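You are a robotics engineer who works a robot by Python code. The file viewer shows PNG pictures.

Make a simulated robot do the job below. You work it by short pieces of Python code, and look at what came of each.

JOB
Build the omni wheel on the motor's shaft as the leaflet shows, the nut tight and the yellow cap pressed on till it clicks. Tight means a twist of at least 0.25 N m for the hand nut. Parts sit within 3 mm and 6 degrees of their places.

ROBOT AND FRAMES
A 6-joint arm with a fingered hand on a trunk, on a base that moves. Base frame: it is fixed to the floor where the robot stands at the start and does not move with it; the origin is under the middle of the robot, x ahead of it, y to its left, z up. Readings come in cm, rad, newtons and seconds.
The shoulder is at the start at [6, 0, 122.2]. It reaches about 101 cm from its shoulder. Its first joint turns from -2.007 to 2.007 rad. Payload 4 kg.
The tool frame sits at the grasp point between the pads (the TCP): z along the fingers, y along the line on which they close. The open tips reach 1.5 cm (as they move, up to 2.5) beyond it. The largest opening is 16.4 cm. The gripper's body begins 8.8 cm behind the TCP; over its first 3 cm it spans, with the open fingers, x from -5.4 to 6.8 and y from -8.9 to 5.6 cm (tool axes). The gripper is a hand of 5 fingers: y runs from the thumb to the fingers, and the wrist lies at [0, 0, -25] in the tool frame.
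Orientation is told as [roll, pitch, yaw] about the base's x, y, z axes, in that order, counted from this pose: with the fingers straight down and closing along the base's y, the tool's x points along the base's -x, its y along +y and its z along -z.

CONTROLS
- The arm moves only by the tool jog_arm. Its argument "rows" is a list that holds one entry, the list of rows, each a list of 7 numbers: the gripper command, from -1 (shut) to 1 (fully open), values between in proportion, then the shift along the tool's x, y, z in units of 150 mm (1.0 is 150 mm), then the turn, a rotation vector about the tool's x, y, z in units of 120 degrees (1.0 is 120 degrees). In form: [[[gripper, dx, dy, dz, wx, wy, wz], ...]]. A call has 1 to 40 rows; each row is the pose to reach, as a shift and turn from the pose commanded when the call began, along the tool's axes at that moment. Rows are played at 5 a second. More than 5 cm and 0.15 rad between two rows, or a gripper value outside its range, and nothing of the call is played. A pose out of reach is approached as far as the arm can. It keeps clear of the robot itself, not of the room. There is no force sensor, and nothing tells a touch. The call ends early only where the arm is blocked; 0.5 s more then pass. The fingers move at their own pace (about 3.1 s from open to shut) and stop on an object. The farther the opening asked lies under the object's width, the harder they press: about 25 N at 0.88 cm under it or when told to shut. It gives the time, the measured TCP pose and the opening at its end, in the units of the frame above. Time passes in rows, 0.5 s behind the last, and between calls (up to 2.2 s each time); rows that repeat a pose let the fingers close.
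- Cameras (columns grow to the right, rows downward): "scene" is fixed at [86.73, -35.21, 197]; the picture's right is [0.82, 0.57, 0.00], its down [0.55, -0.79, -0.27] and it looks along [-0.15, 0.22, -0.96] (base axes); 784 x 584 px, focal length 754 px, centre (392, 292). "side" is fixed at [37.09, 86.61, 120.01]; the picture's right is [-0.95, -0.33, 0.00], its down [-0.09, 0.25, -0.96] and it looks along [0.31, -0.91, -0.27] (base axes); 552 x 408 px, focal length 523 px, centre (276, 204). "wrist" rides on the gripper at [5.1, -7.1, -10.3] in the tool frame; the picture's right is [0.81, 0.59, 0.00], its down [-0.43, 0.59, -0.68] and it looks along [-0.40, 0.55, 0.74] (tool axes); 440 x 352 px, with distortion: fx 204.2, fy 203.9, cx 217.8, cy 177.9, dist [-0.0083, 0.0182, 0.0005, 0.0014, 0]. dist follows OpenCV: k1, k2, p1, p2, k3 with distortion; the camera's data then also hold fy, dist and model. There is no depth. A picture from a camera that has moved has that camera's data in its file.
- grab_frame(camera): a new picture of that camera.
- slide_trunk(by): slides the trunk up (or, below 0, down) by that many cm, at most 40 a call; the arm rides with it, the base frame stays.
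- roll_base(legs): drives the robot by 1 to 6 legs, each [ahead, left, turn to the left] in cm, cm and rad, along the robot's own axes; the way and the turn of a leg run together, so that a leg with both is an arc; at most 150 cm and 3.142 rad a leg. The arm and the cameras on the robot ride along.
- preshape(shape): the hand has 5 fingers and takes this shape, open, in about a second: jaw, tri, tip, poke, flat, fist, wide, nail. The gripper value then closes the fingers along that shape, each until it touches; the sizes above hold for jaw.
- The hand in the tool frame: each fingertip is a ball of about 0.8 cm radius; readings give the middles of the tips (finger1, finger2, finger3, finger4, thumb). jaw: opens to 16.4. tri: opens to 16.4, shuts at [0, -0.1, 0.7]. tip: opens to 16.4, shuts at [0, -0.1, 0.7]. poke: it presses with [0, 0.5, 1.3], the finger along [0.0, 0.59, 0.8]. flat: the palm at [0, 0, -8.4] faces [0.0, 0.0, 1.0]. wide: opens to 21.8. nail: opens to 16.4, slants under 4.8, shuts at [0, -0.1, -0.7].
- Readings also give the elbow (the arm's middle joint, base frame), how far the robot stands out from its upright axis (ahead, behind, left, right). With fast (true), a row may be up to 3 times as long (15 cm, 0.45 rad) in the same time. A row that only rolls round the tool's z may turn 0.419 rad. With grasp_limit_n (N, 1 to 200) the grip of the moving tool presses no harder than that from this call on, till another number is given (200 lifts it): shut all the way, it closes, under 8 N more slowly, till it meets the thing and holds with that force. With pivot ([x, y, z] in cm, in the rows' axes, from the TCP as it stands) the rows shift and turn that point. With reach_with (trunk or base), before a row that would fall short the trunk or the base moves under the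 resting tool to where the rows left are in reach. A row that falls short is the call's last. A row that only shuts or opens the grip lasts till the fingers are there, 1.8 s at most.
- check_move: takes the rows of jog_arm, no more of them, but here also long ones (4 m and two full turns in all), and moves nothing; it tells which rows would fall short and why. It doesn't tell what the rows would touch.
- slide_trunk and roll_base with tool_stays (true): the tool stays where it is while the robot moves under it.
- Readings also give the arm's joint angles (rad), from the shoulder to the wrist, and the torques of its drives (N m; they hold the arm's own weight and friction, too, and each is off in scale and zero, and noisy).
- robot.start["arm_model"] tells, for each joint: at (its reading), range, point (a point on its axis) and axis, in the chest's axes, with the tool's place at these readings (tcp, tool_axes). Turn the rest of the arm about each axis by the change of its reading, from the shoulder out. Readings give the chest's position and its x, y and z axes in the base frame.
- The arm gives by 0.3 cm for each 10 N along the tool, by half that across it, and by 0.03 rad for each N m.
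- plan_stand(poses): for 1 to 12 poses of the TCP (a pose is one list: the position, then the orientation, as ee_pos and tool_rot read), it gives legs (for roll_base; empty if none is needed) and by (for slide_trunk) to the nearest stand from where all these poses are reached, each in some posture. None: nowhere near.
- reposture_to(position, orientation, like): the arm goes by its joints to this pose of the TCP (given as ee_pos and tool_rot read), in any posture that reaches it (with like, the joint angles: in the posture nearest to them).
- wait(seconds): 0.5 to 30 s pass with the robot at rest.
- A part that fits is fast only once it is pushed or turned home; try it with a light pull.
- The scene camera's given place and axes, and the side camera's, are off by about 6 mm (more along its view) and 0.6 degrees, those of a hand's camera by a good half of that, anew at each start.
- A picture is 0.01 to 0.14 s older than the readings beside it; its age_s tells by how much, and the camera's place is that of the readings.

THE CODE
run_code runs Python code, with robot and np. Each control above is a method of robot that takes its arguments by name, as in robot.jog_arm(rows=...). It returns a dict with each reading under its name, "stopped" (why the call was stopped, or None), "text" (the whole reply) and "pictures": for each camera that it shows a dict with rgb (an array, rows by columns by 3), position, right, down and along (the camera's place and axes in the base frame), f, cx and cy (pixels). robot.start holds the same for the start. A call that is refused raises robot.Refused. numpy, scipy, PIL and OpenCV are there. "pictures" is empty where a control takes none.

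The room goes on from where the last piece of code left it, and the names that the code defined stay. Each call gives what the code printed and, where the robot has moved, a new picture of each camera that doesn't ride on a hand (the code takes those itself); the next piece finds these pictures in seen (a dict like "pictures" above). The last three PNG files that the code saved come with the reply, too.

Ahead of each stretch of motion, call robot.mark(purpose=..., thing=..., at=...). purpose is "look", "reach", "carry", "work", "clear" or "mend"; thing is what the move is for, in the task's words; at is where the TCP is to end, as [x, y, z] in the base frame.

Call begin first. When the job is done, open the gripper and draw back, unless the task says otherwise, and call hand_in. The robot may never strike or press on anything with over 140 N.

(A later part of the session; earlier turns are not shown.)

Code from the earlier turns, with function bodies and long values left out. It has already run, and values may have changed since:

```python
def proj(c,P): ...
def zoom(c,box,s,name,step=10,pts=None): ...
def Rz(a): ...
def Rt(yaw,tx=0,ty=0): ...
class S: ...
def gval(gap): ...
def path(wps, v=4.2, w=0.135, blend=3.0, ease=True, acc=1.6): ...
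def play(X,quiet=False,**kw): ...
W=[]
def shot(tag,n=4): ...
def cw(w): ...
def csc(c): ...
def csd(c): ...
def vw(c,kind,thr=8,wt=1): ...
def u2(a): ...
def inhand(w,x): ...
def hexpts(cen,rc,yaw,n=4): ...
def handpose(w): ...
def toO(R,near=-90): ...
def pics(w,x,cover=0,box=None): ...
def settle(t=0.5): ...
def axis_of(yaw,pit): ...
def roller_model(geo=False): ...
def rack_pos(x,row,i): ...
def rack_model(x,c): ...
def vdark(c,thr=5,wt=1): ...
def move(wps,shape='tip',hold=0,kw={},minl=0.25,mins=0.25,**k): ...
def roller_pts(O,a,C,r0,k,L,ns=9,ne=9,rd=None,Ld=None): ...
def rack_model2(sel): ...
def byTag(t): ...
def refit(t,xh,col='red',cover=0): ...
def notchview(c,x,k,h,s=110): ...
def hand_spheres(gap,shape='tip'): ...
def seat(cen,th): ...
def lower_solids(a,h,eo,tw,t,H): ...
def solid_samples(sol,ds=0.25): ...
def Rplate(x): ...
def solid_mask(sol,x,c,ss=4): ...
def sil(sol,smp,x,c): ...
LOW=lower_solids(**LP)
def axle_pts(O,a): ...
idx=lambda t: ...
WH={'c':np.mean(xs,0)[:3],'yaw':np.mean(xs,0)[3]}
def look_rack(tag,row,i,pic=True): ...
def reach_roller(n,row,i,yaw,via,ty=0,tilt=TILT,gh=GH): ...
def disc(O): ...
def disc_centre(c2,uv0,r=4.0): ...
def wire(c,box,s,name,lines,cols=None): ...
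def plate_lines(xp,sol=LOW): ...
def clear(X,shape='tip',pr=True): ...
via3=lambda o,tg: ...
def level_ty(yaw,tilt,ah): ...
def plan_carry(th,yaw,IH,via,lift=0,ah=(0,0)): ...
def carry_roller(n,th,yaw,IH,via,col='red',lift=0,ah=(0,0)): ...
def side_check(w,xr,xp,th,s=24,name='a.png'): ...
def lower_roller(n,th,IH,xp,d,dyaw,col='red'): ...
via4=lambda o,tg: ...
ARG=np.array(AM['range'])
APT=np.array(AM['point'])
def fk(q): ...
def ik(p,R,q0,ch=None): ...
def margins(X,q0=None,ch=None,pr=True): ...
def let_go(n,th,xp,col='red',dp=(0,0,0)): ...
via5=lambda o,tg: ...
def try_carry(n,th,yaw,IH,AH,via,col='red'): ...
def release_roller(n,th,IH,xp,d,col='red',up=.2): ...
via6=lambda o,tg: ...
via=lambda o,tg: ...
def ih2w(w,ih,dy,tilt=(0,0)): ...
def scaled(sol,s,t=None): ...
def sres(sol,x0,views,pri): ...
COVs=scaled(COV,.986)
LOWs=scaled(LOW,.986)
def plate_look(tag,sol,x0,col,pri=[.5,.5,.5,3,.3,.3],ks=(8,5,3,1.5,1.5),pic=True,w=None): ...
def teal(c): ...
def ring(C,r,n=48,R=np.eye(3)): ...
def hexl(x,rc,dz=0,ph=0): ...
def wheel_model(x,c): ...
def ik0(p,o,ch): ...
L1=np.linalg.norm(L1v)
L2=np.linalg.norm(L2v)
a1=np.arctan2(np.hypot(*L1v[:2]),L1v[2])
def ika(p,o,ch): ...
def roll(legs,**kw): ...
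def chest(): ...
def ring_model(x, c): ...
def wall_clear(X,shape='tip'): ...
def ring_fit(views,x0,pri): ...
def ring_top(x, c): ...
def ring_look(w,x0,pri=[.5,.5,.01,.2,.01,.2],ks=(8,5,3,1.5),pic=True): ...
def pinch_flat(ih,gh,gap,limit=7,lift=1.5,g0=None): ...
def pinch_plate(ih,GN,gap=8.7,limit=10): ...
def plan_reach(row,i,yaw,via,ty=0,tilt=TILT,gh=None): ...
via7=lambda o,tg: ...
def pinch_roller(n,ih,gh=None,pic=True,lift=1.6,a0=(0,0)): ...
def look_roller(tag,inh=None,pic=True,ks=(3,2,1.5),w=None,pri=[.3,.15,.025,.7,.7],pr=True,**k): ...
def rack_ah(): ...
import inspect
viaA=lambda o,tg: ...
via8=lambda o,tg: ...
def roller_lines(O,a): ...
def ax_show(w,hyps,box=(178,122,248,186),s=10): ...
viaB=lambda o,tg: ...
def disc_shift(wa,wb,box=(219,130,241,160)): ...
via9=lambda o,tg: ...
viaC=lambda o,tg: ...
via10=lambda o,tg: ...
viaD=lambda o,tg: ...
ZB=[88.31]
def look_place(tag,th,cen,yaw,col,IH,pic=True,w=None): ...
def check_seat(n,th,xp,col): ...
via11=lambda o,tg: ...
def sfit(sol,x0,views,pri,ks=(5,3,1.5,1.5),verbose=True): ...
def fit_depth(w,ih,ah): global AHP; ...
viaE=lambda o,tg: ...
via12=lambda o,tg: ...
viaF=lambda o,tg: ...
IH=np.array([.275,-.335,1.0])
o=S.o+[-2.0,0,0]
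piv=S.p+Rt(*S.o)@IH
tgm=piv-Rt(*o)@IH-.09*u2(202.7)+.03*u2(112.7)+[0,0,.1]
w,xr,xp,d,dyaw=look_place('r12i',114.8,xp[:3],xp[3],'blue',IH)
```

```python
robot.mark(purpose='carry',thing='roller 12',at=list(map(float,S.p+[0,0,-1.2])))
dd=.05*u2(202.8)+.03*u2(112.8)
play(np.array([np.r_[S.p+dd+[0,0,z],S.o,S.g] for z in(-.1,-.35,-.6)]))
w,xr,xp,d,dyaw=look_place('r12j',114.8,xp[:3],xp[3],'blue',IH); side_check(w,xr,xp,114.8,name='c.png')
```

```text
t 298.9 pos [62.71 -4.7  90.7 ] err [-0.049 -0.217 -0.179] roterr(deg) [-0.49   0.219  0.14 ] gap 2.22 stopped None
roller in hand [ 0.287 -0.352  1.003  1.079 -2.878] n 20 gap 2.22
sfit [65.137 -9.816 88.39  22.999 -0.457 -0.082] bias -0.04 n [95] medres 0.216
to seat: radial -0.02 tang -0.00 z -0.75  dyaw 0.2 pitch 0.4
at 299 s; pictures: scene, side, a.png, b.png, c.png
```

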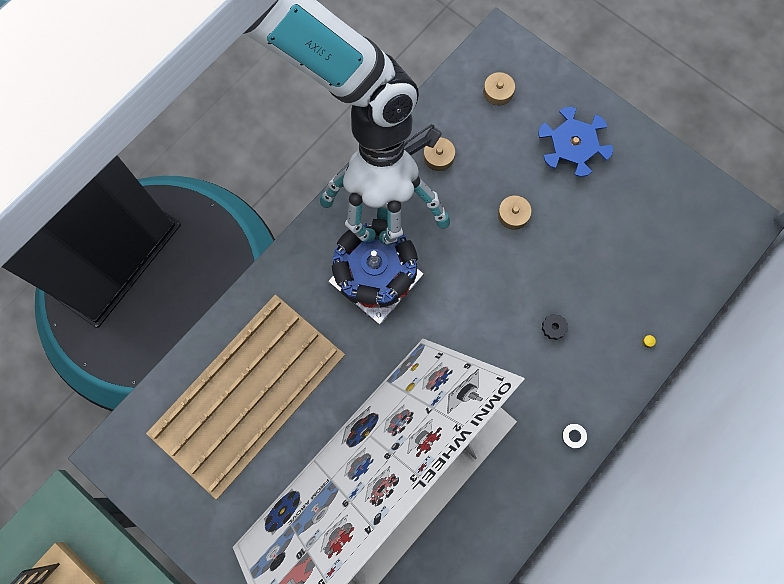

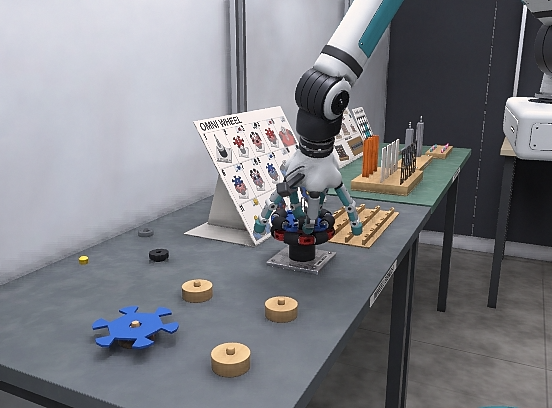

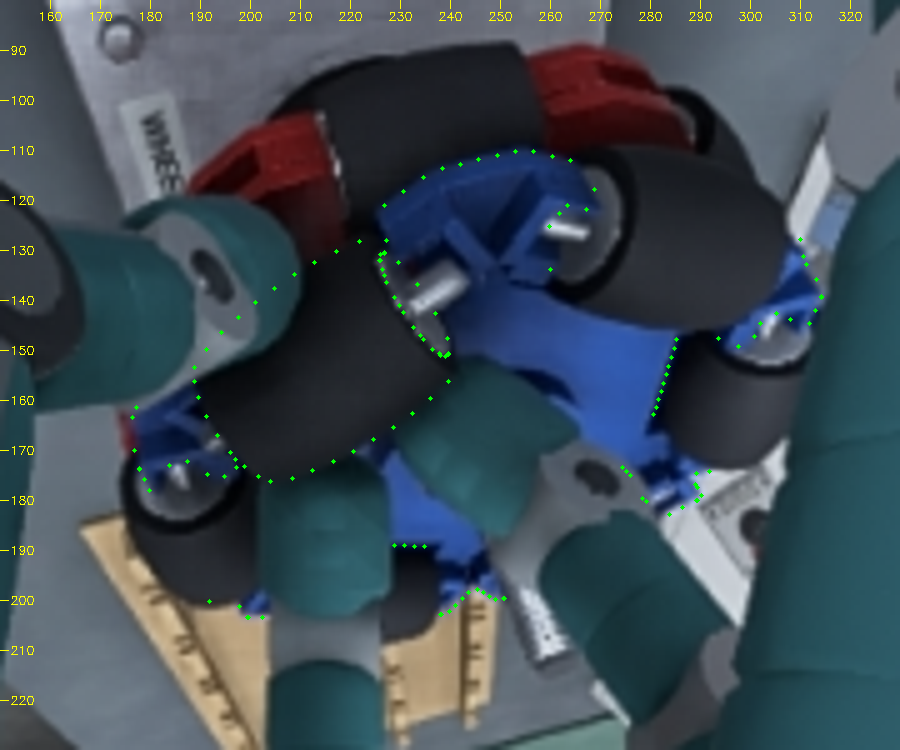

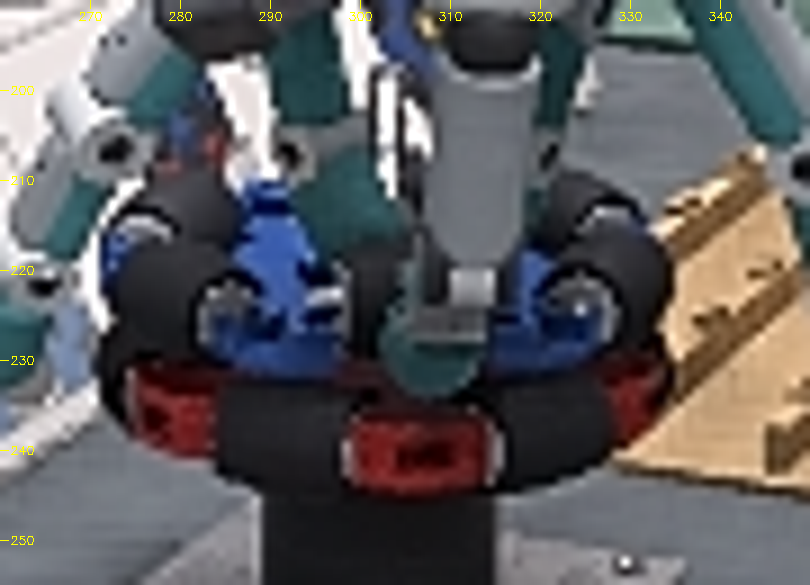

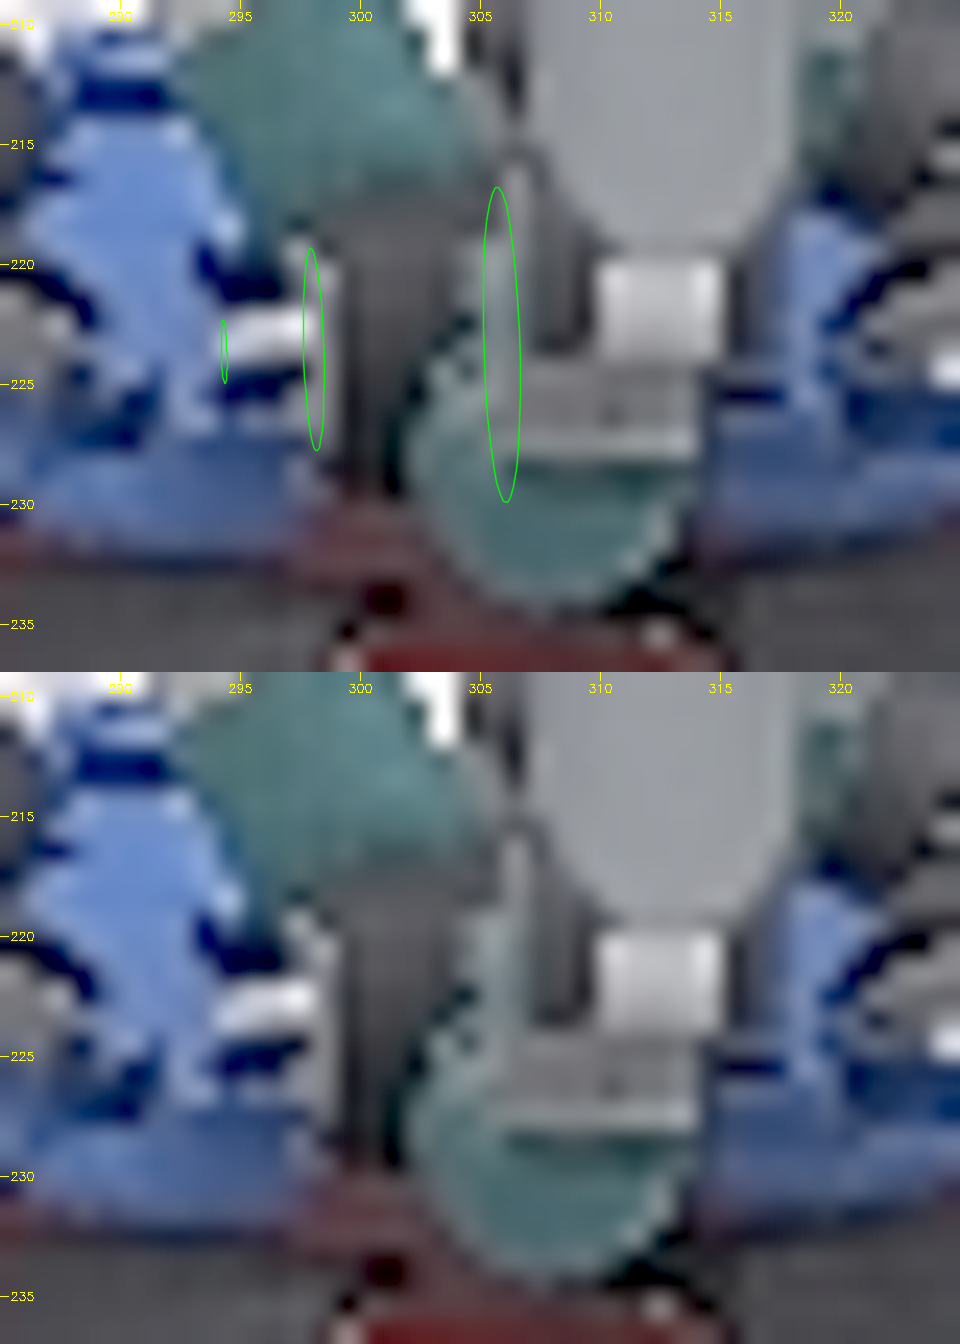

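```python
res=release_roller(12,112.9,IH,xp,d,'blue')
```

```text
t 299.6 pos [62.82 -4.71 90.13] err [ 0.05  -0.205 -0.203] roterr(deg) [-0.385  0.263  0.146] gap 2.22 stopped None
roller in hand [ 0.282 -0.343  1.003  1.097 -2.882] n 20 gap 2.22
sfit [65.168 -9.732 88.39  22.816 -0.327  0.138] bias 0.00 n [86] medres 0.194
to seat: radial 0.05 tang -0.04 z -0.24  dyaw 0.1 pitch 0.4
t 301.9 pos [62.18 -3.83 93.  ] err [-0.057 -0.216 -0.148] roterr(deg) [-0.178 -0.035  0.167] gap 3.14 stopped None
sfit [65.186 -9.739 88.39  22.853 -0.184 -0.065] bias 0.08 n [145] medres 0.199
fit [ 63.24   -4.95   88.652 204.045  -0.587] n [34] medres 0.159
seated? radial -0.08 tang -0.07 (if z is right), pitch -0.6
at 302 s; pictures: scene, side, a.png, b.png
```

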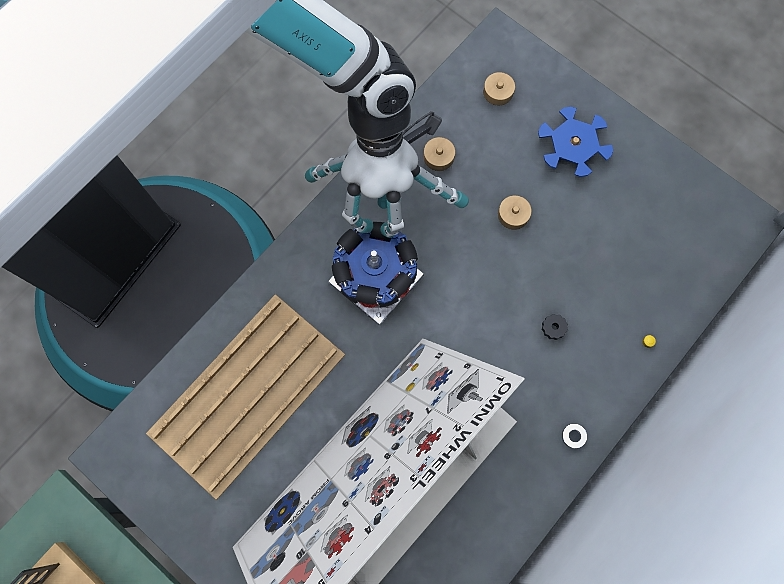

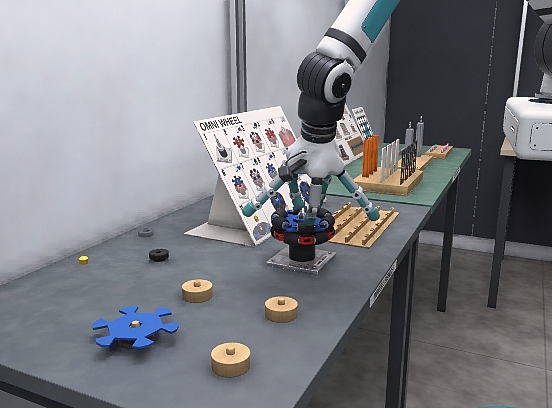

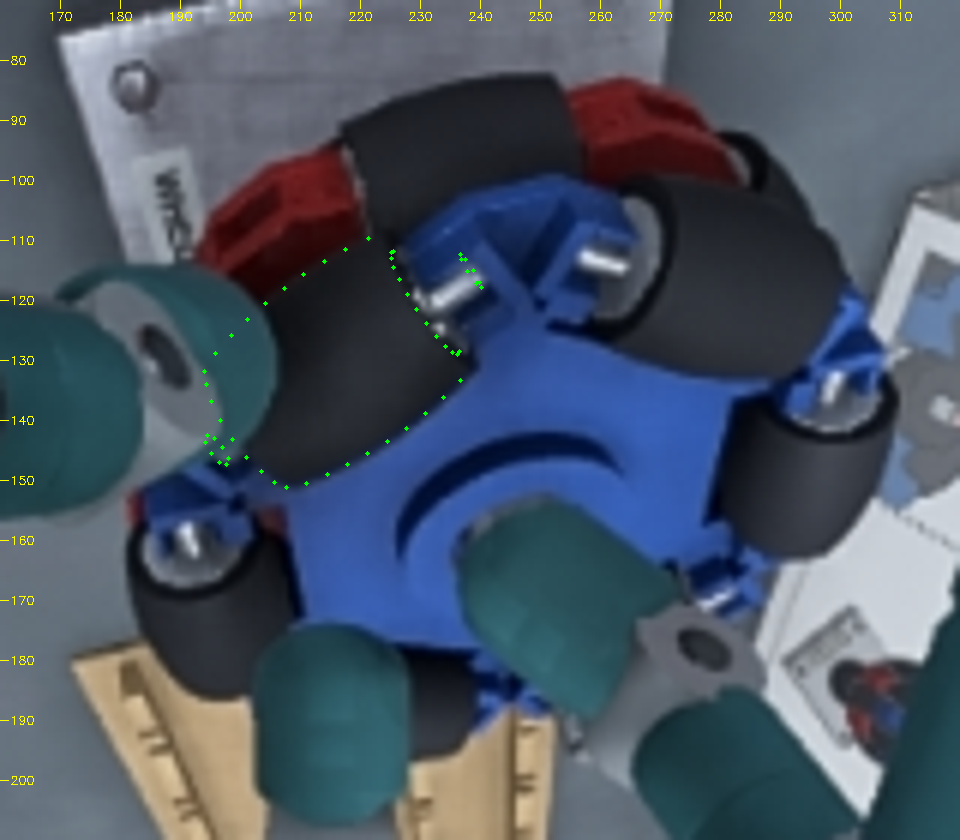

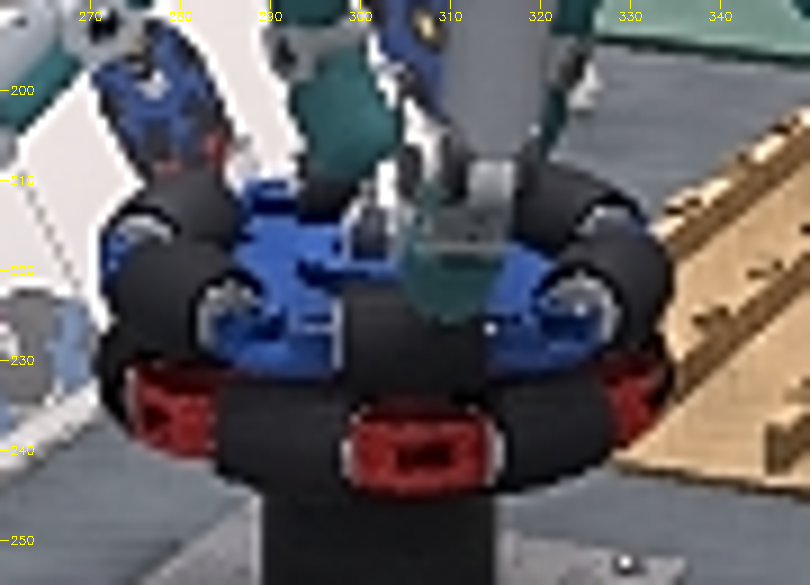

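```python
print([(v['tag'],v['cp'].round(1).tolist(),v['co'].round(1).tolist()) for v in W if not (v['tag'][0]=='r' and v['tag'][1:2].isdigit())])
print(COVs[0][0][:12].round(2),COVs[0][1:],len(COVs)); print(LOWs[0][0][:6].round(2),LOWs[0][1:])
print(chest()); print({k:v for k,v in S.r.items() if k not in('pictures','text')})
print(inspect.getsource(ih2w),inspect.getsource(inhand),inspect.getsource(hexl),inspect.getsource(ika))
```

```text
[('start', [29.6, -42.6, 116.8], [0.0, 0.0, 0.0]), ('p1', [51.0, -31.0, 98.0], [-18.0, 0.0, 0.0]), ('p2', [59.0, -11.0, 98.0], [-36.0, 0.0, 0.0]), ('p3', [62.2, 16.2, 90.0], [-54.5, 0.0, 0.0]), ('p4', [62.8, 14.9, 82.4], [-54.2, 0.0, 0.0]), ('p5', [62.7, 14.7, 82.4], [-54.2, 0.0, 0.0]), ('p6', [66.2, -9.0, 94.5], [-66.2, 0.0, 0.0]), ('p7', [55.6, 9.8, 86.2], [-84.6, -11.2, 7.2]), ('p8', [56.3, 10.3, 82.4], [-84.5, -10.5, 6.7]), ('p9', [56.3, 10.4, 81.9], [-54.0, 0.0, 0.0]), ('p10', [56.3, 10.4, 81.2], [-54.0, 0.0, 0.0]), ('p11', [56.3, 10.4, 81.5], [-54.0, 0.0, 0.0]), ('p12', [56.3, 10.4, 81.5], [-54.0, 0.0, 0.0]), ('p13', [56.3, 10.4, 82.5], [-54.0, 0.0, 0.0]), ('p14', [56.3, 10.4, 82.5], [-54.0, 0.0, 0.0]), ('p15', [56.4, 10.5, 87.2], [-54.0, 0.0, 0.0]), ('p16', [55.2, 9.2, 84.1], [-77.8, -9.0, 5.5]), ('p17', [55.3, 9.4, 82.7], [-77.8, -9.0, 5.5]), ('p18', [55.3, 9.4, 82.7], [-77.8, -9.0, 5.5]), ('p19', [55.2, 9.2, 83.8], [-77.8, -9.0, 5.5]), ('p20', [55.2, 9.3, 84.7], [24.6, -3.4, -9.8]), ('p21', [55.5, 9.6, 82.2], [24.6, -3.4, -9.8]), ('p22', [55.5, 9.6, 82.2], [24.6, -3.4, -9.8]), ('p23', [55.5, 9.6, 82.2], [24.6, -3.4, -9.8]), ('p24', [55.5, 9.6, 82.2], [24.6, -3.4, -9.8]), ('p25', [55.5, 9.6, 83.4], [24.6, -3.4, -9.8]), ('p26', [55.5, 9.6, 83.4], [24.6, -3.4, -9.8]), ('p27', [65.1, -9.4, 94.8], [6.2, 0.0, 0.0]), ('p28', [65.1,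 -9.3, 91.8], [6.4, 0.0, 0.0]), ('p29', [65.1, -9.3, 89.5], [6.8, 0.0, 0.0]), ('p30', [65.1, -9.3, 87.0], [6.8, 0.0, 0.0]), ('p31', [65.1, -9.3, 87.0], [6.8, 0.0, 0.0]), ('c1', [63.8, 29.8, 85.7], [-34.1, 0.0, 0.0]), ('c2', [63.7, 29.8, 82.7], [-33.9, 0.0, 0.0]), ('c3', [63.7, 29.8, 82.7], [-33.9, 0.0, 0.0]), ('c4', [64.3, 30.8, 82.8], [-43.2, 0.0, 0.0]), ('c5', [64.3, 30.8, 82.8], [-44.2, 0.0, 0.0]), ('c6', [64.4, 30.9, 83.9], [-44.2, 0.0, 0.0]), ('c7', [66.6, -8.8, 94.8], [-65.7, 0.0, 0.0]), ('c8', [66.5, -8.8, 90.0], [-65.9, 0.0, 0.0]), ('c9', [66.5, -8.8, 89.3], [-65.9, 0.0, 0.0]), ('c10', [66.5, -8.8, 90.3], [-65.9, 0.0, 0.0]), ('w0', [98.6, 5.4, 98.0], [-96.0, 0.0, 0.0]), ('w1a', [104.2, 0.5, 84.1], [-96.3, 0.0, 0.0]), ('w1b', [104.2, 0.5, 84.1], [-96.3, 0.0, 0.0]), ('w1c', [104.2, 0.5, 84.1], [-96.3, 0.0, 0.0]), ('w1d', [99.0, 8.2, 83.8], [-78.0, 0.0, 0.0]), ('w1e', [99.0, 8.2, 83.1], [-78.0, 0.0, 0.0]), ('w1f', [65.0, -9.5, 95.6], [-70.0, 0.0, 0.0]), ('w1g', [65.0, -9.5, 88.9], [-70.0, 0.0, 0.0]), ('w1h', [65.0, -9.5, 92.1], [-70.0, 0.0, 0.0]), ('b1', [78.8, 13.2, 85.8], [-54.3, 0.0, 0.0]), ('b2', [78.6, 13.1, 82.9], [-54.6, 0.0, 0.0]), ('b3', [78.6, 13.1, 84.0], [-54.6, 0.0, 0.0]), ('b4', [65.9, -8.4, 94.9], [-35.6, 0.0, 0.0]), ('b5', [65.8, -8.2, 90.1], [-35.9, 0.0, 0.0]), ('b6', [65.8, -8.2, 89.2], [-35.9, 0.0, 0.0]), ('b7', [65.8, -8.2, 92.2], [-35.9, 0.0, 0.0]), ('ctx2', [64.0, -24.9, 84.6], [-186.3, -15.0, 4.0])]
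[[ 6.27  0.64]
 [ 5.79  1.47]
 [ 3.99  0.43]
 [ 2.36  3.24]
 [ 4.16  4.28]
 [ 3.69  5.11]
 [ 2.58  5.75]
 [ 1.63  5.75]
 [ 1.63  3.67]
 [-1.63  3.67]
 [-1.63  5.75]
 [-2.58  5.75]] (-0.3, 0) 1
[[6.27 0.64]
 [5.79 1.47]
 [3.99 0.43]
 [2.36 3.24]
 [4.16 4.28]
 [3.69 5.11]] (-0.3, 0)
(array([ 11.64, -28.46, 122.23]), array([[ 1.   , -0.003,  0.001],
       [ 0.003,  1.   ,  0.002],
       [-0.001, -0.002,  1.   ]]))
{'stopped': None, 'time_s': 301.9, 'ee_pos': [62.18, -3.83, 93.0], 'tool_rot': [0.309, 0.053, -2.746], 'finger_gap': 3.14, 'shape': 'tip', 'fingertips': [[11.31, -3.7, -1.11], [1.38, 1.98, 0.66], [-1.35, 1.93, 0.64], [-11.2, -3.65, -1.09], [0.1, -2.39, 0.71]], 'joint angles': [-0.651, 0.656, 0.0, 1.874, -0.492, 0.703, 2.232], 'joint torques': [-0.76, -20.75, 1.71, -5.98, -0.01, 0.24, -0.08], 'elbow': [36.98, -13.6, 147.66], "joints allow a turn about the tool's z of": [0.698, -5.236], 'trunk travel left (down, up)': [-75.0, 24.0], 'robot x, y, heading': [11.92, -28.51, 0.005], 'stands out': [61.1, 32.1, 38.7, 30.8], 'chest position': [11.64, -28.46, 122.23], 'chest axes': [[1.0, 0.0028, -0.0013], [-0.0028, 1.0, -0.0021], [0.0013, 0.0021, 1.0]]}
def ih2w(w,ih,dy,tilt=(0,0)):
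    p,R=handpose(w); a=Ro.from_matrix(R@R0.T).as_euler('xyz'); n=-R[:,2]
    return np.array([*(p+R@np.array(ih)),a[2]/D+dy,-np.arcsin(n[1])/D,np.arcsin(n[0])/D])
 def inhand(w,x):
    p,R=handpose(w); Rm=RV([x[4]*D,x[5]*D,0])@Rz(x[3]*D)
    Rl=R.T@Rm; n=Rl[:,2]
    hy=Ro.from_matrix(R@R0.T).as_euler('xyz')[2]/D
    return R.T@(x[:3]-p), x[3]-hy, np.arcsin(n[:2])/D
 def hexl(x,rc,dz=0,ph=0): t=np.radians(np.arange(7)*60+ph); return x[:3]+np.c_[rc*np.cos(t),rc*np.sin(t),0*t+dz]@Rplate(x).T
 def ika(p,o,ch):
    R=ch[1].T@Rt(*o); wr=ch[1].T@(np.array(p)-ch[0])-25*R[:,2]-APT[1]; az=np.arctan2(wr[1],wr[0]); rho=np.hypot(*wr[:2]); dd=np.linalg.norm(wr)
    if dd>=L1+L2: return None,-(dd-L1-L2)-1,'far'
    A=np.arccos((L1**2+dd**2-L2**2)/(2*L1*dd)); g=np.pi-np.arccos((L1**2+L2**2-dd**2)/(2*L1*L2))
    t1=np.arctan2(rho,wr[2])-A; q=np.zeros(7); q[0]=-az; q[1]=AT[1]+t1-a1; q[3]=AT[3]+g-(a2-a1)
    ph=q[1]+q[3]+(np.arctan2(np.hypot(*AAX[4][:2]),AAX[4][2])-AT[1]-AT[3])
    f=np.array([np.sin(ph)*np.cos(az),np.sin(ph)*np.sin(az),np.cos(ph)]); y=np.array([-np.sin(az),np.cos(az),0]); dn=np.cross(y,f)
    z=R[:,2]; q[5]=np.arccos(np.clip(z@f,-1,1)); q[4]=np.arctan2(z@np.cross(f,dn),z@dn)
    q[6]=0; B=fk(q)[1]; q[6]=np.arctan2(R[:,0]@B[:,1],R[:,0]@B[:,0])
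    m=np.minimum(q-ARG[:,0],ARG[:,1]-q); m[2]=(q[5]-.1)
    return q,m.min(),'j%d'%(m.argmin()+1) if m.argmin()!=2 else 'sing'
at 302 s; pictures: none, as the robot has not moved
```

```python
def chF(x,y,h=0,dz=0): return (np.array([x-.28,y+.05,122.23+dz]),Rz(h))
for st in ((29.8,8),(28,6),(30,4)):
    ch=chF(*st); print('stand',st)
    for nm,p,ys in (('cover',(79.3,28.2,82.8),(-166.3,-106.3,-46.3)),('place',(65.1,-9.55,91.7),(-157,-97,-37)),('ring',(104,-13.05,81.7),(-96.3,)),('nut',(92.75,-.4,82),(-96,-30,30,90)),('cap',(106.2,6.1,81.7),(-96,))):
        for y in ys:
            q,m,why=ika(p,(y,0,0),ch); print(' ',nm,y,None if q is None else q.round(2),round(m,2),why)
    for y in (150,120,90,0,-90,-150,-180,-210):
        q,m,why=ika((65.1,-9.55,92.5),(y,0,0),ch); print('  turn',y,q.round(2),round(m,2),why)
```

```text
stand (29.8, 8)
  cover -166.3 [-0.43  0.83  0.    7.84  0.    0.76  1.76] -5.27 j4
  cover -106.3 [-0.43  0.83  0.    7.84  0.    0.76  0.71] -5.27 j4
  cover -46.3 [-0.43  0.83  0.    7.84  0.    0.76 -0.33] -5.27 j4
  place -157 [0.54 0.39 0.   8.33 0.   0.7  0.63] -5.77 j4
  place -97 [ 0.54  0.39  0.    8.33  0.    0.7  -0.42] -5.77 j4
  place -37 [ 0.54  0.39  0.    8.33  0.    0.7  -1.46] -5.77 j4
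  ring -96.3 [ 0.3   1.39  0.    6.67 -0.    1.37 -0.19] -4.11 j4
  nut -96 [ 0.15  1.    0.    7.47  0.    0.96 -0.04] -4.9 j4
  nut -30 [ 0.15  1.    0.    7.47  0.    0.96 -1.19] -4.9 j4
  nut 30 [ 0.15  1.    0.    7.47  0.    0.96 -2.24] -4.9 j4
  nut 90 [0.15 1.   0.   7.47 0.   0.96 2.99] -4.9 j4
  cap -96 [0.03 1.35 0.   6.76 0.   1.32 0.08] -4.19 j4
  turn 150 [ 0.54  0.37  0.    8.33 -0.    0.72  1.56] -5.77 j4
  turn 120 [ 0.54  0.37  0.    8.33 -0.    0.72  2.08] -5.77 j4
  turn 90 [ 0.54  0.37  0.    8.33 -0.    0.72  2.6 ] -5.77 j4
  turn 0 [ 0.54  0.37  0.    8.33 -0.    0.72 -2.11] -5.77 j4
  turn -90 [ 0.54  0.37  0.    8.33 -0.    0.72 -0.54] -5.77 j4
  turn -150 [ 0.54  0.37  0.    8.33 -0.    0.72  0.51] -5.77 j4
  turn -180 [ 0.54  0.37  0.    8.33 -0.    0.72  1.03] -5.77 j4
  turn -210 [ 0.54  0.37  0.    8.33 -0.    0.72  1.56] -5.77 j4
stand (28, 6)
  cover -166.3 [-0.45  0.86  0.    7.75  0.    0.81  1.78] -5.18 j4
  cover -106.3 [-0.45  0.86  0.    7.75  0.    0.81  0.74] -5.18 j4
  cover -46.3 [-0.45  0.86  0.    7.75  0.    0.81 -0.31] -5.18 j4
  place -157 [ 0.46  0.4   0.    8.31 -0.    0.71  0.71] -5.75 j4
  place -97 [ 0.46  0.4   0.    8.31 -0.    0.71 -0.34] -5.75 j4
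  place -37 [ 0.46  0.4   0.    8.31 -0.    0.71 -1.39] -5.75 j4
  ring -96.3 [ 0.27  1.45  0.    6.54  0.    1.43 -0.16] -3.98 j4
  nut -96 [ 0.11  1.03  0.    7.4   0.    0.99 -0.01] -4.84 j4
  nut -30 [ 0.11  1.03  0.    7.4   0.    0.99 -1.16] -4.84 j4
  nut 30 [ 0.11  1.03  0.    7.4   0.    0.99 -2.2 ] -4.84 j4
  nut 90 [0.11 1.03 0.   7.4  0.   0.99 3.03] -4.84 j4
  cap -96 [0.   1.43 0.   6.59 0.   1.41 0.1 ] -4.02 j4
  turn 150 [0.46 0.38 0.   8.32 0.   0.73 1.63] -5.75 j4
  turn 120 [0.46 0.38 0.   8.32 0.   0.73 2.16] -5.75 j4
  turn 90 [0.46 0.38 0.   8.32 0.   0.73 2.68] -5.75 j4
  turn 0 [ 0.46  0.38  0.    8.32  0.    0.73 -2.03] -5.75 j4
  turn -90 [ 0.46  0.38  0.    8.32  0.    0.73 -0.46] -5.75 j4
  turn -150 [0.46 0.38 0.   8.32 0.   0.73 0.58] -5.75 j4
  turn -180 [0.46 0.38 0.   8.32 0.   0.73 1.11] -5.75 j4
  turn -210 [0.46 0.38 0.   8.32 0.   0.73 1.63] -5.75 j4
stand (30, 4)
  cover -166.3 [-0.5   0.85  0.    7.78  0.    0.8   1.84] -5.21 j4
  cover -106.3 [-0.5   0.85  0.    7.78  0.    0.8   0.79] -5.21 j4
  cover -46.3 [-0.5   0.85  0.    7.78  0.    0.8  -0.26] -5.21 j4
  place -157 [0.43 0.36 0.   8.39 0.   0.67 0.73] -5.83 j4
  place -97 [ 0.43  0.36  0.    8.39  0.    0.67 -0.31] -5.83 j4
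  place -37 [ 0.43  0.36  0.    8.39  0.    0.67 -1.36] -5.83 j4
  ring -96.3 [ 0.25  1.33  0.    6.78  0.    1.31 -0.14] -4.22 j4
  nut -96 [ 0.08  0.99  0.    7.49 -0.    0.94  0.03] -4.93 j4
  nut -30 [ 0.08  0.99  0.    7.49 -0.    0.94 -1.13] -4.93 j4
  nut 30 [ 0.08  0.99  0.    7.49 -0.    0.94 -2.17] -4.93 j4
  nut 90 [ 0.08  0.99  0.    7.49 -0.    0.94  3.06] -4.93 j4
  cap -96 [-0.03  1.34  0.    6.77  0.    1.31  0.13] -4.21 j4
  turn 150 [0.43 0.34 0.   8.4  0.   0.69 1.66] -5.83 j4
  turn 120 [0.43 0.34 0.   8.4  0.   0.69 2.18] -5.83 j4
  turn 90 [0.43 0.34 0.   8.4  0.   0.69 2.71] -5.83 j4
  turn 0 [ 0.43  0.34  0.    8.4   0.    0.69 -2.01] -5.83 j4
  turn -90 [ 0.43  0.34  0.    8.4   0.    0.69 -0.43] -5.83 j4
  turn -150 [0.43 0.34 0.   8.4  0.   0.69 0.61] -5.83 j4
  turn -180 [0.43 0.34 0.   8.4  0.   0.69 1.14] -5.83 j4
  turn -210 [0.43 0.34 0.   8.4  0.   0.69 1.66] -5.83 j4
at 302 s; pictures: none, as the robot has not moved
```

```python
v=APT[5]-APT[3]; a2=np.arctan2(np.hypot(*v[:2]),v[2]); print(a1,a2,L1,L2,np.linalg.norm(v)); print(ika(S.p,S.o,chest()),S.r['joint angles'],ARG)
ch=chF(29.8,8)
for nm,p,ys in (('cover',(79.3,28.2,82.8),(-166.3,-106.3)),('place',(65.1,-9.55,91.7),(-157,-97)),('place hi',(65.1,-9.55,97),(-97,)),('ring',(104,-13.05,81.7),(-96.3,)),('nut',(92.75,-.4,82),(-96,30)),('cap',(106.2,6.1,81.7),(-96,)),('turn',(65.1,-9.55,92.5),(50,-280))):
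    for y in ys:
        q,m,why=ika(p,(y,0,0),ch); print(' ',nm,y,None if q is None else q.round(2),round(m,2),why)
```

```text
0.30279972780533965 1.9290536872212436 35.484347253401744 40.61113271013258 40.61113271013258
(array([-0.653,  0.659,  0.   ,  1.866, -0.487,  0.706,  2.23 ]), np.float64(0.6056495546315122), 'sing') [-0.651, 0.656, 0.0, 1.874, -0.492, 0.703, 2.232] [[-1.955  1.955]
 [-0.314  2.705]
 [ 0.     0.   ]
 [ 0.035  2.566]
 [-2.862  2.862]
 [-1.414  1.414]
 [-3.002  3.002]]
  cover -166.3 [-0.43  0.83  0.    1.91  0.    0.41  1.76] 0.31 sing
  cover -106.3 [-0.43  0.83  0.    1.91  0.    0.41  0.71] 0.31 sing
  place -157 [0.54 0.39 0.   2.4  0.   0.35 0.63] 0.16 j4
  place -97 [ 0.54  0.39  0.    2.4   0.    0.35 -0.42] 0.16 j4
  place hi -97 [ 0.54  0.23  0.    2.42  0.    0.5  -0.42] 0.15 j4
  ring -96.3 [ 0.3   1.39  0.    0.74  0.    1.01 -0.19] 0.4 j6
  nut -96 [ 0.15  1.    0.    1.54  0.    0.6  -0.04] 0.5 sing
  nut 30 [ 0.15  1.    0.    1.54  0.    0.6  -2.24] 0.5 sing
  cap -96 [0.03 1.35 0.   0.83 0.   0.97 0.08] 0.45 j6
  turn 50 [ 0.54  0.37  0.    2.41  0.    0.37 -2.98] 0.02 j7
  turn -280 [0.54 0.37 0.   2.41 0.   0.37 2.78] 0.16 j4
at 302 s; pictures: none, as the robot has not moved
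```

```python
WH['yaw']=22.85; WH['c'][2]=88.37
robot.mark(purpose='reach',thing='blue cover',at=[79.3,28.2,82.8])
r=roll([[18.05,36.4,-.005]]); print(r['robot x, y, heading'],r['stopped'])
w=shot('k0'); zoom(cw(w),(0,0,440,352),2.5,'a.png',20)
xw_,pp=sfit(LOWs,[65.04,-9.5,88.3,22.9,0,0],[vw(csd(w['side']),'blue'),vw(csc(w['scene']),'blue')],[.5,.5,.5,3,1,1],ks=(2.5,2,1.5,1.5))
zoom(csd(w['side']),(260,190,350,255),10,'b.png'); zoom(csc(w['scene']),(320,210,430,330),8,'c.png')
```

```text
pred [80.537 32.428 93.118] meas [80.6  31.68 92.93] -0.11616933902285477 0.18334607396920846
t 304.8 pos [80.6  31.68 92.93] err [ 0.031 -0.374 -0.218] roterr(deg) [-0.147  0.04  -0.15 ] gap 3.14 stopped None
[29.55, 7.09, -0.003] None
sfit [65.018 -9.547 88.254 22.715 -0.257  0.122] bias 0.33 n [120, 327] medres 0.203
at 305 s; pictures: scene, side, a.png, b.png, c.png
```

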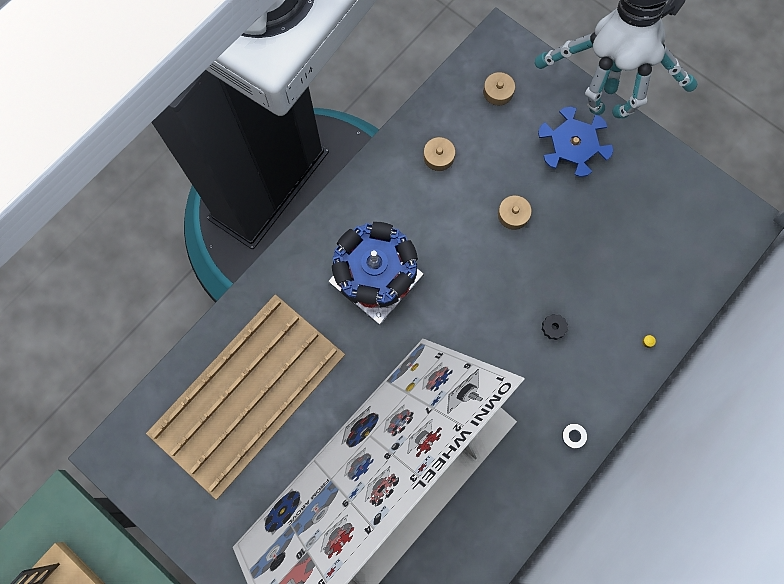

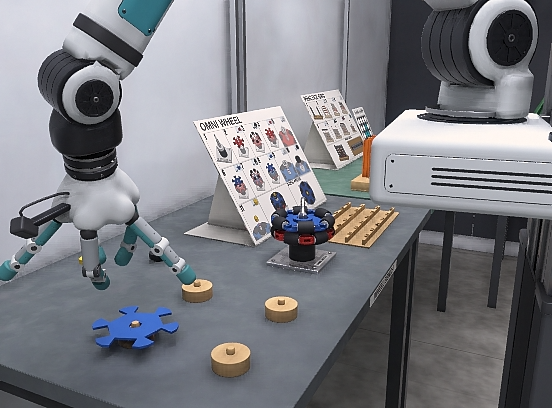

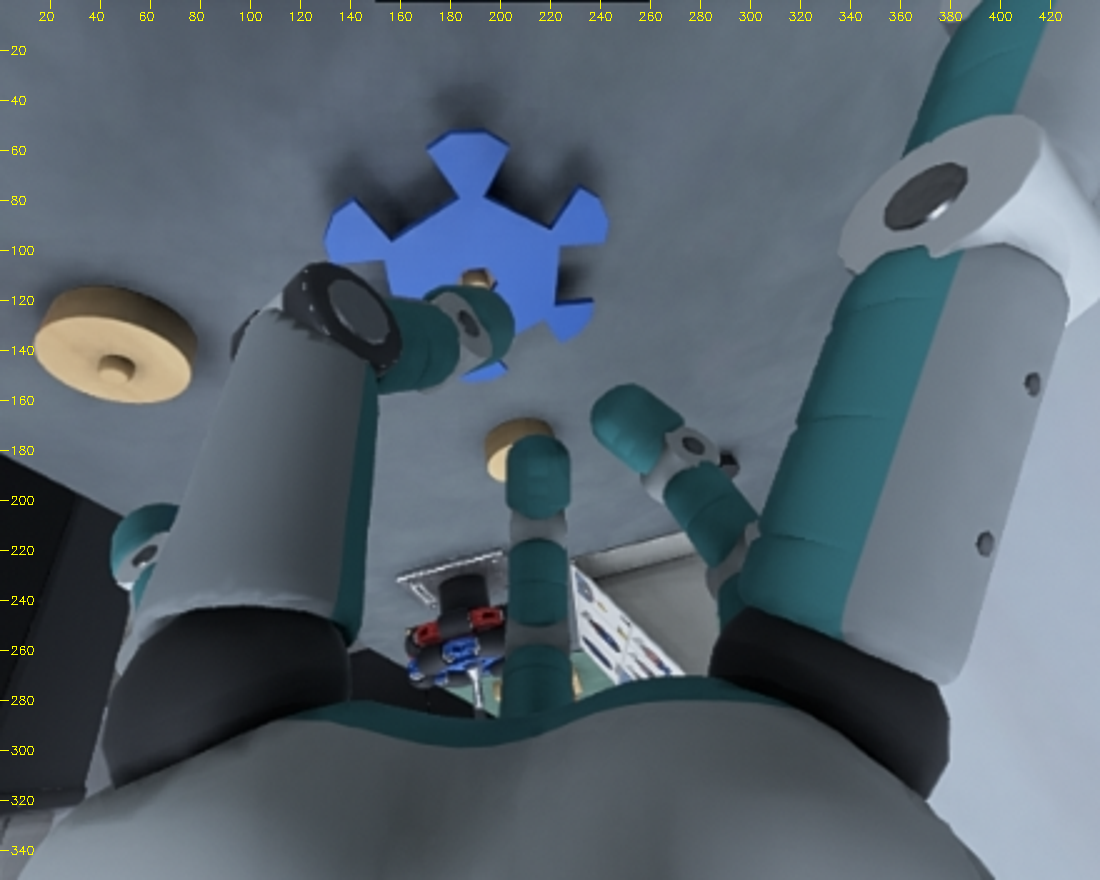

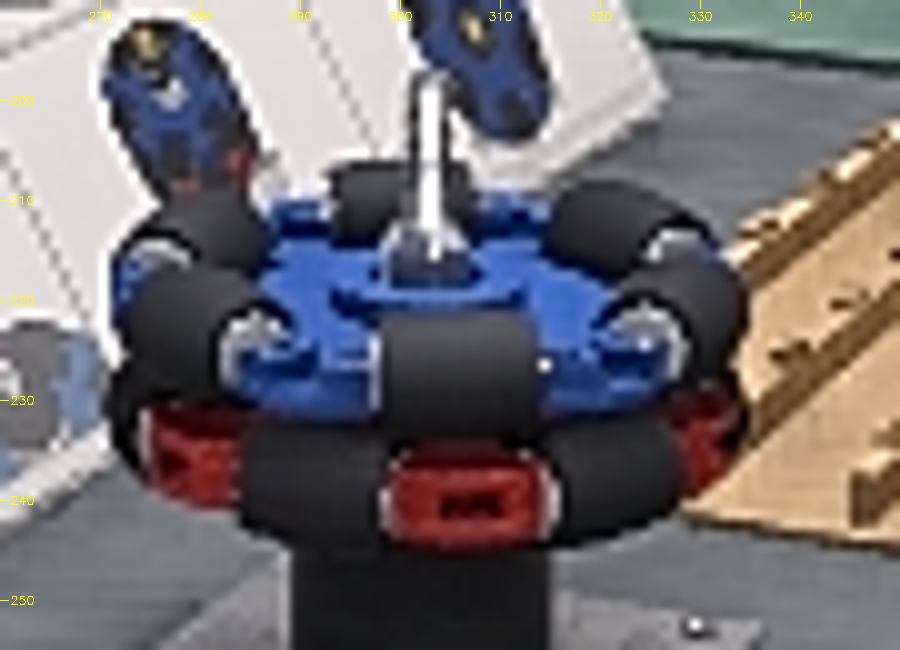

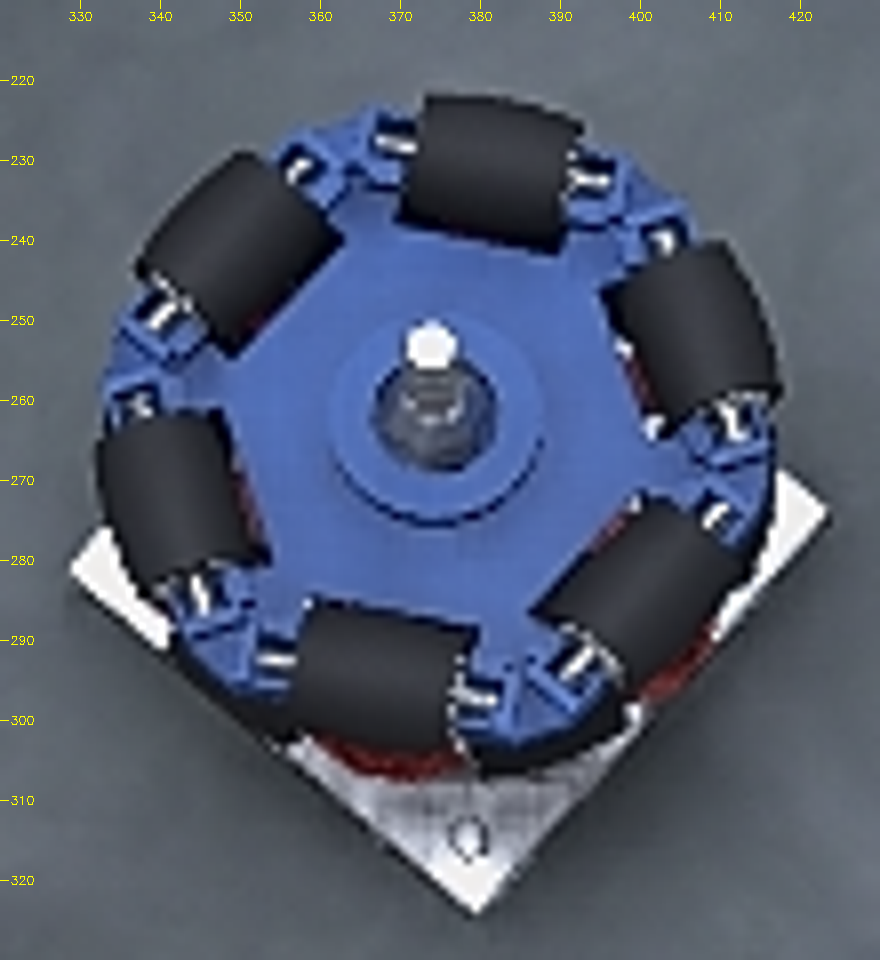

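```python
_,xc,_=plate_look('',COVs,[79.3,28.2,82.25,13.7,0,0],'blue',pri=[.7,.7,.15,3,.3,.3],w=w,pic=False)
GN=np.array([-.03,-1.6,.55]); o=np.array([xc[3]-120,0,0]); R=Rt(*o); tg=np.r_[xc[:2],82.25]-R@GN; print(tg,o)
robot.mark(purpose='reach',thing='blue cover',at=list(map(float,tg)))
g=gval(12); wps=[(tg+[0,1,7],(o[0]-8,-2,0),gval(11.5)),(tg+[0,0,3],o,g,1.5)]
X=path(wps,blend=2.5); print(X.round(2)); margins(X)
move(wps,blend=2.5)
w,xc,ihc=plate_look('k1',COVs,[*xc[:2],82.25,xc[3],0,0],'blue')
```

```text
sfit [79.272 28.214 82.292 13.59   0.437 -0.104] bias -0.11 n [182] medres 0.166
in hand [-3.09 -0.52 10.81] yaw -8.8 tilt [ 2.7 18. ] | tips r [4.05 1.49 5.63] ang [ 19.7 -18.    9.4] z [10.62 10.5   9.16] gap 3.14
[80.815 27.791 82.8  ] [-106.41    0.      0.  ]
[[  80.58   31.92   93.01 -156.68  -16.88    3.09   -0.56]
 [  80.6    31.65   92.73 -152.98  -15.58    2.82   -0.47]
 [  80.63   31.26   92.34 -147.79  -13.75    2.44   -0.36]
 [  80.66   30.87   91.94 -142.5   -11.89    2.05   -0.24]
 [  80.69   30.48   91.53 -137.21  -10.03    1.67   -0.12]
 [  80.72   30.09   91.12 -131.91   -8.16    1.28    0.  ]
 [  80.75   29.68   90.65 -126.52   -6.28    0.9     0.12]
 [  80.78   29.25   90.05 -120.96   -4.36    0.52    0.25]
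 [  80.8    28.78   89.22 -115.32   -2.47    0.18    0.36]
 [  80.82   28.37   88.12 -111.07   -1.17    0.      0.43]
 [  80.82   28.02   86.73 -108.26   -0.46    0.      0.45]
 [  80.82   27.79   85.8  -106.41    0.      0.      0.46]]
joint margins [1.31 0.94 9.   0.61 2.38 0.73 0.81] max step [0.03 0.03 0.   0.02 0.07 0.05 0.18] ik err 0.00 end [-0.43  0.76  0.    1.9   0.    0.48  0.71]
rows 12 clear: leaflet 31.2 shaft 27.1 table 4.0 wheel 21.4 (row 11; inner rows 24.1)
t 307.6 pos [80.74 27.57 85.52] err [-0.075 -0.221 -0.28 ] roterr(deg) [ 0.055 -0.016  0.012] gap 8.39 stopped None
sfit [79.258 28.299 82.219 13.73   0.069  0.452] bias 0.03 n [223] medres 0.149
in hand [ 0.23 -1.59  3.4 ] yaw 0.2 tilt [0.1 0.4] | tips r [6.23 6.37 3.56] ang [ -3.9  -0.2 -25.8] z [2.79 2.79 2.73] gap 8.39
at 308 s; pictures: scene, side, a.png, b.png
```

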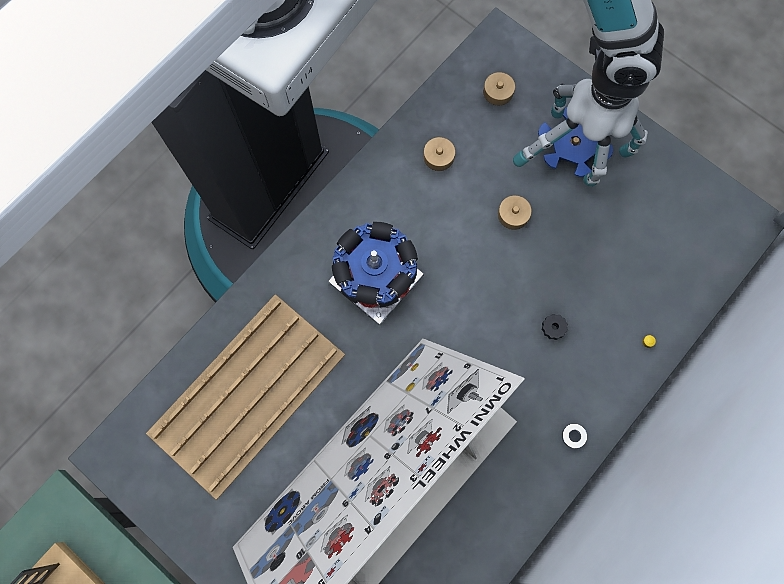

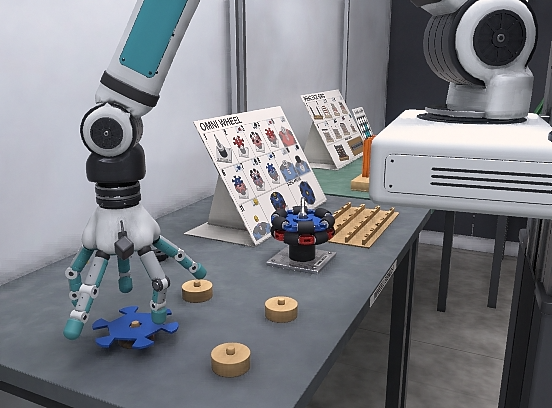

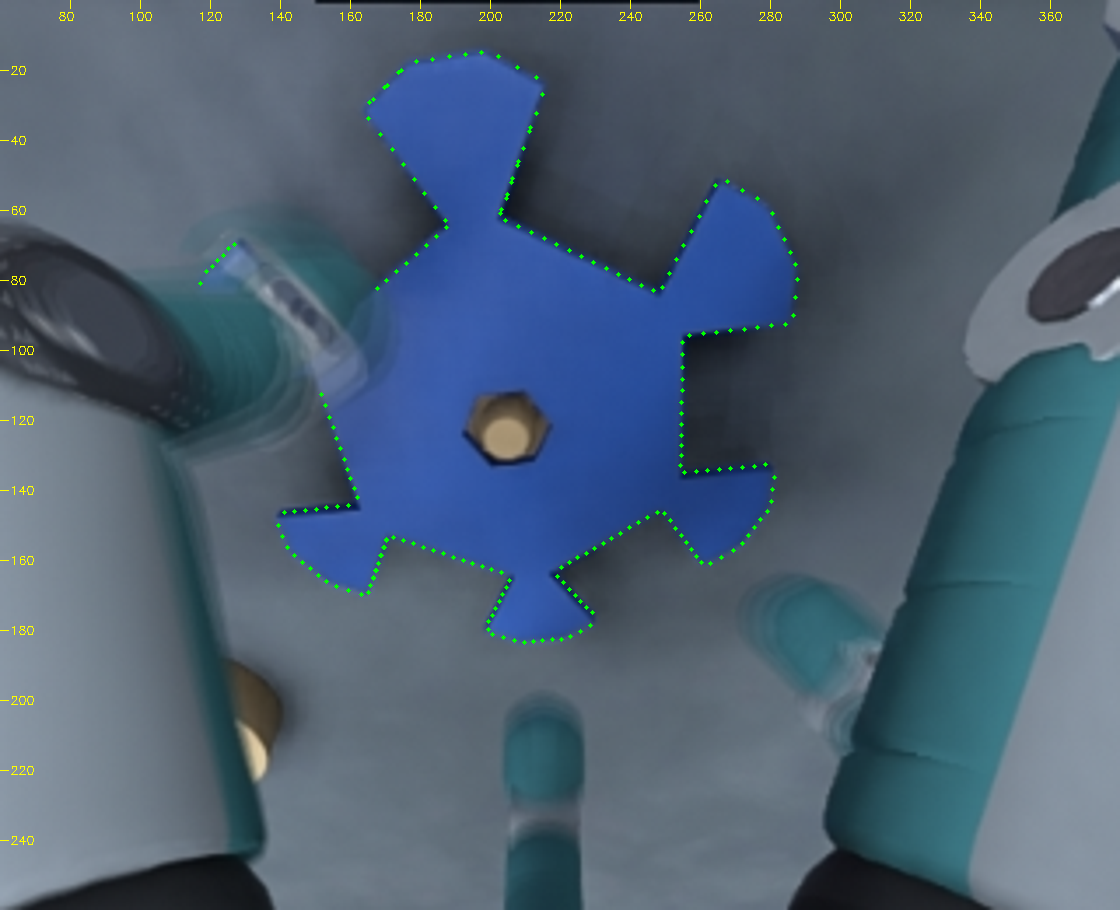

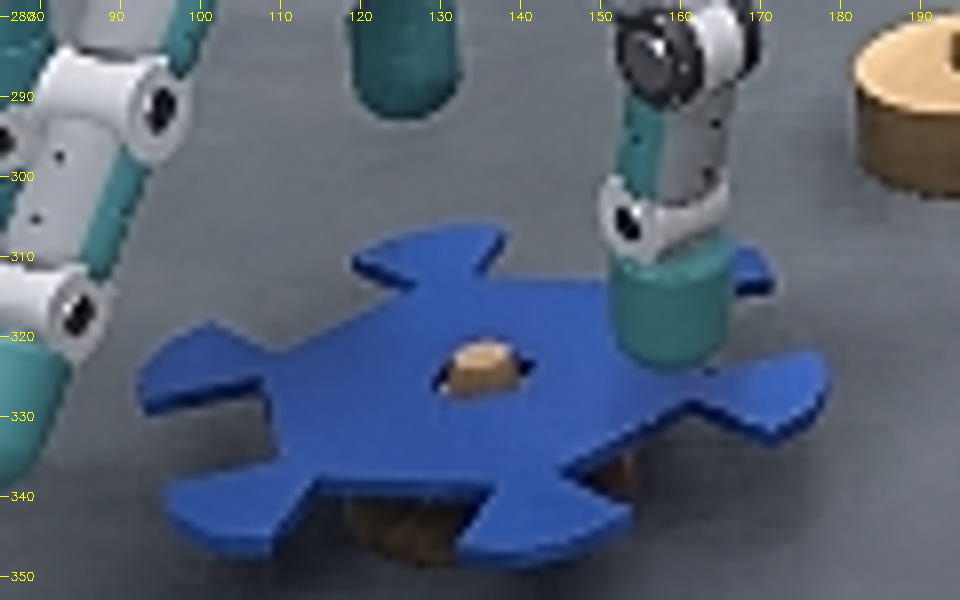

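```python
w,xc,ihc=plate_look('k2',COVs,xc,'blue')
wire(cw(w),(180,100,230,145),20,'c.png',[hexl(xc,.94,0,30)])
p,R=handpose(w); g12=12
pts=np.array([p+R@np.r_[u2(a)[:2]*(g12/2+.8),.65] for a in(-90,54,126)]); zoom(cw(w),(60,0,380,260),3.5,'a.png',20,pts=proj(cw(w),pts));
```

```text
sfit [79.249 28.298 82.217 13.729  0.065  0.457] bias 0.05 n [225] medres 0.154
in hand [ 0.23 -1.6   3.4 ] yaw 0.2 tilt [0.1 0.4] | tips r [6.24 6.37 3.55] ang [ -3.9  -0.1 -25.8] z [2.79 2.79 2.73] gap 8.39
at 308 s; pictures: b.png, c.png, a.png
```

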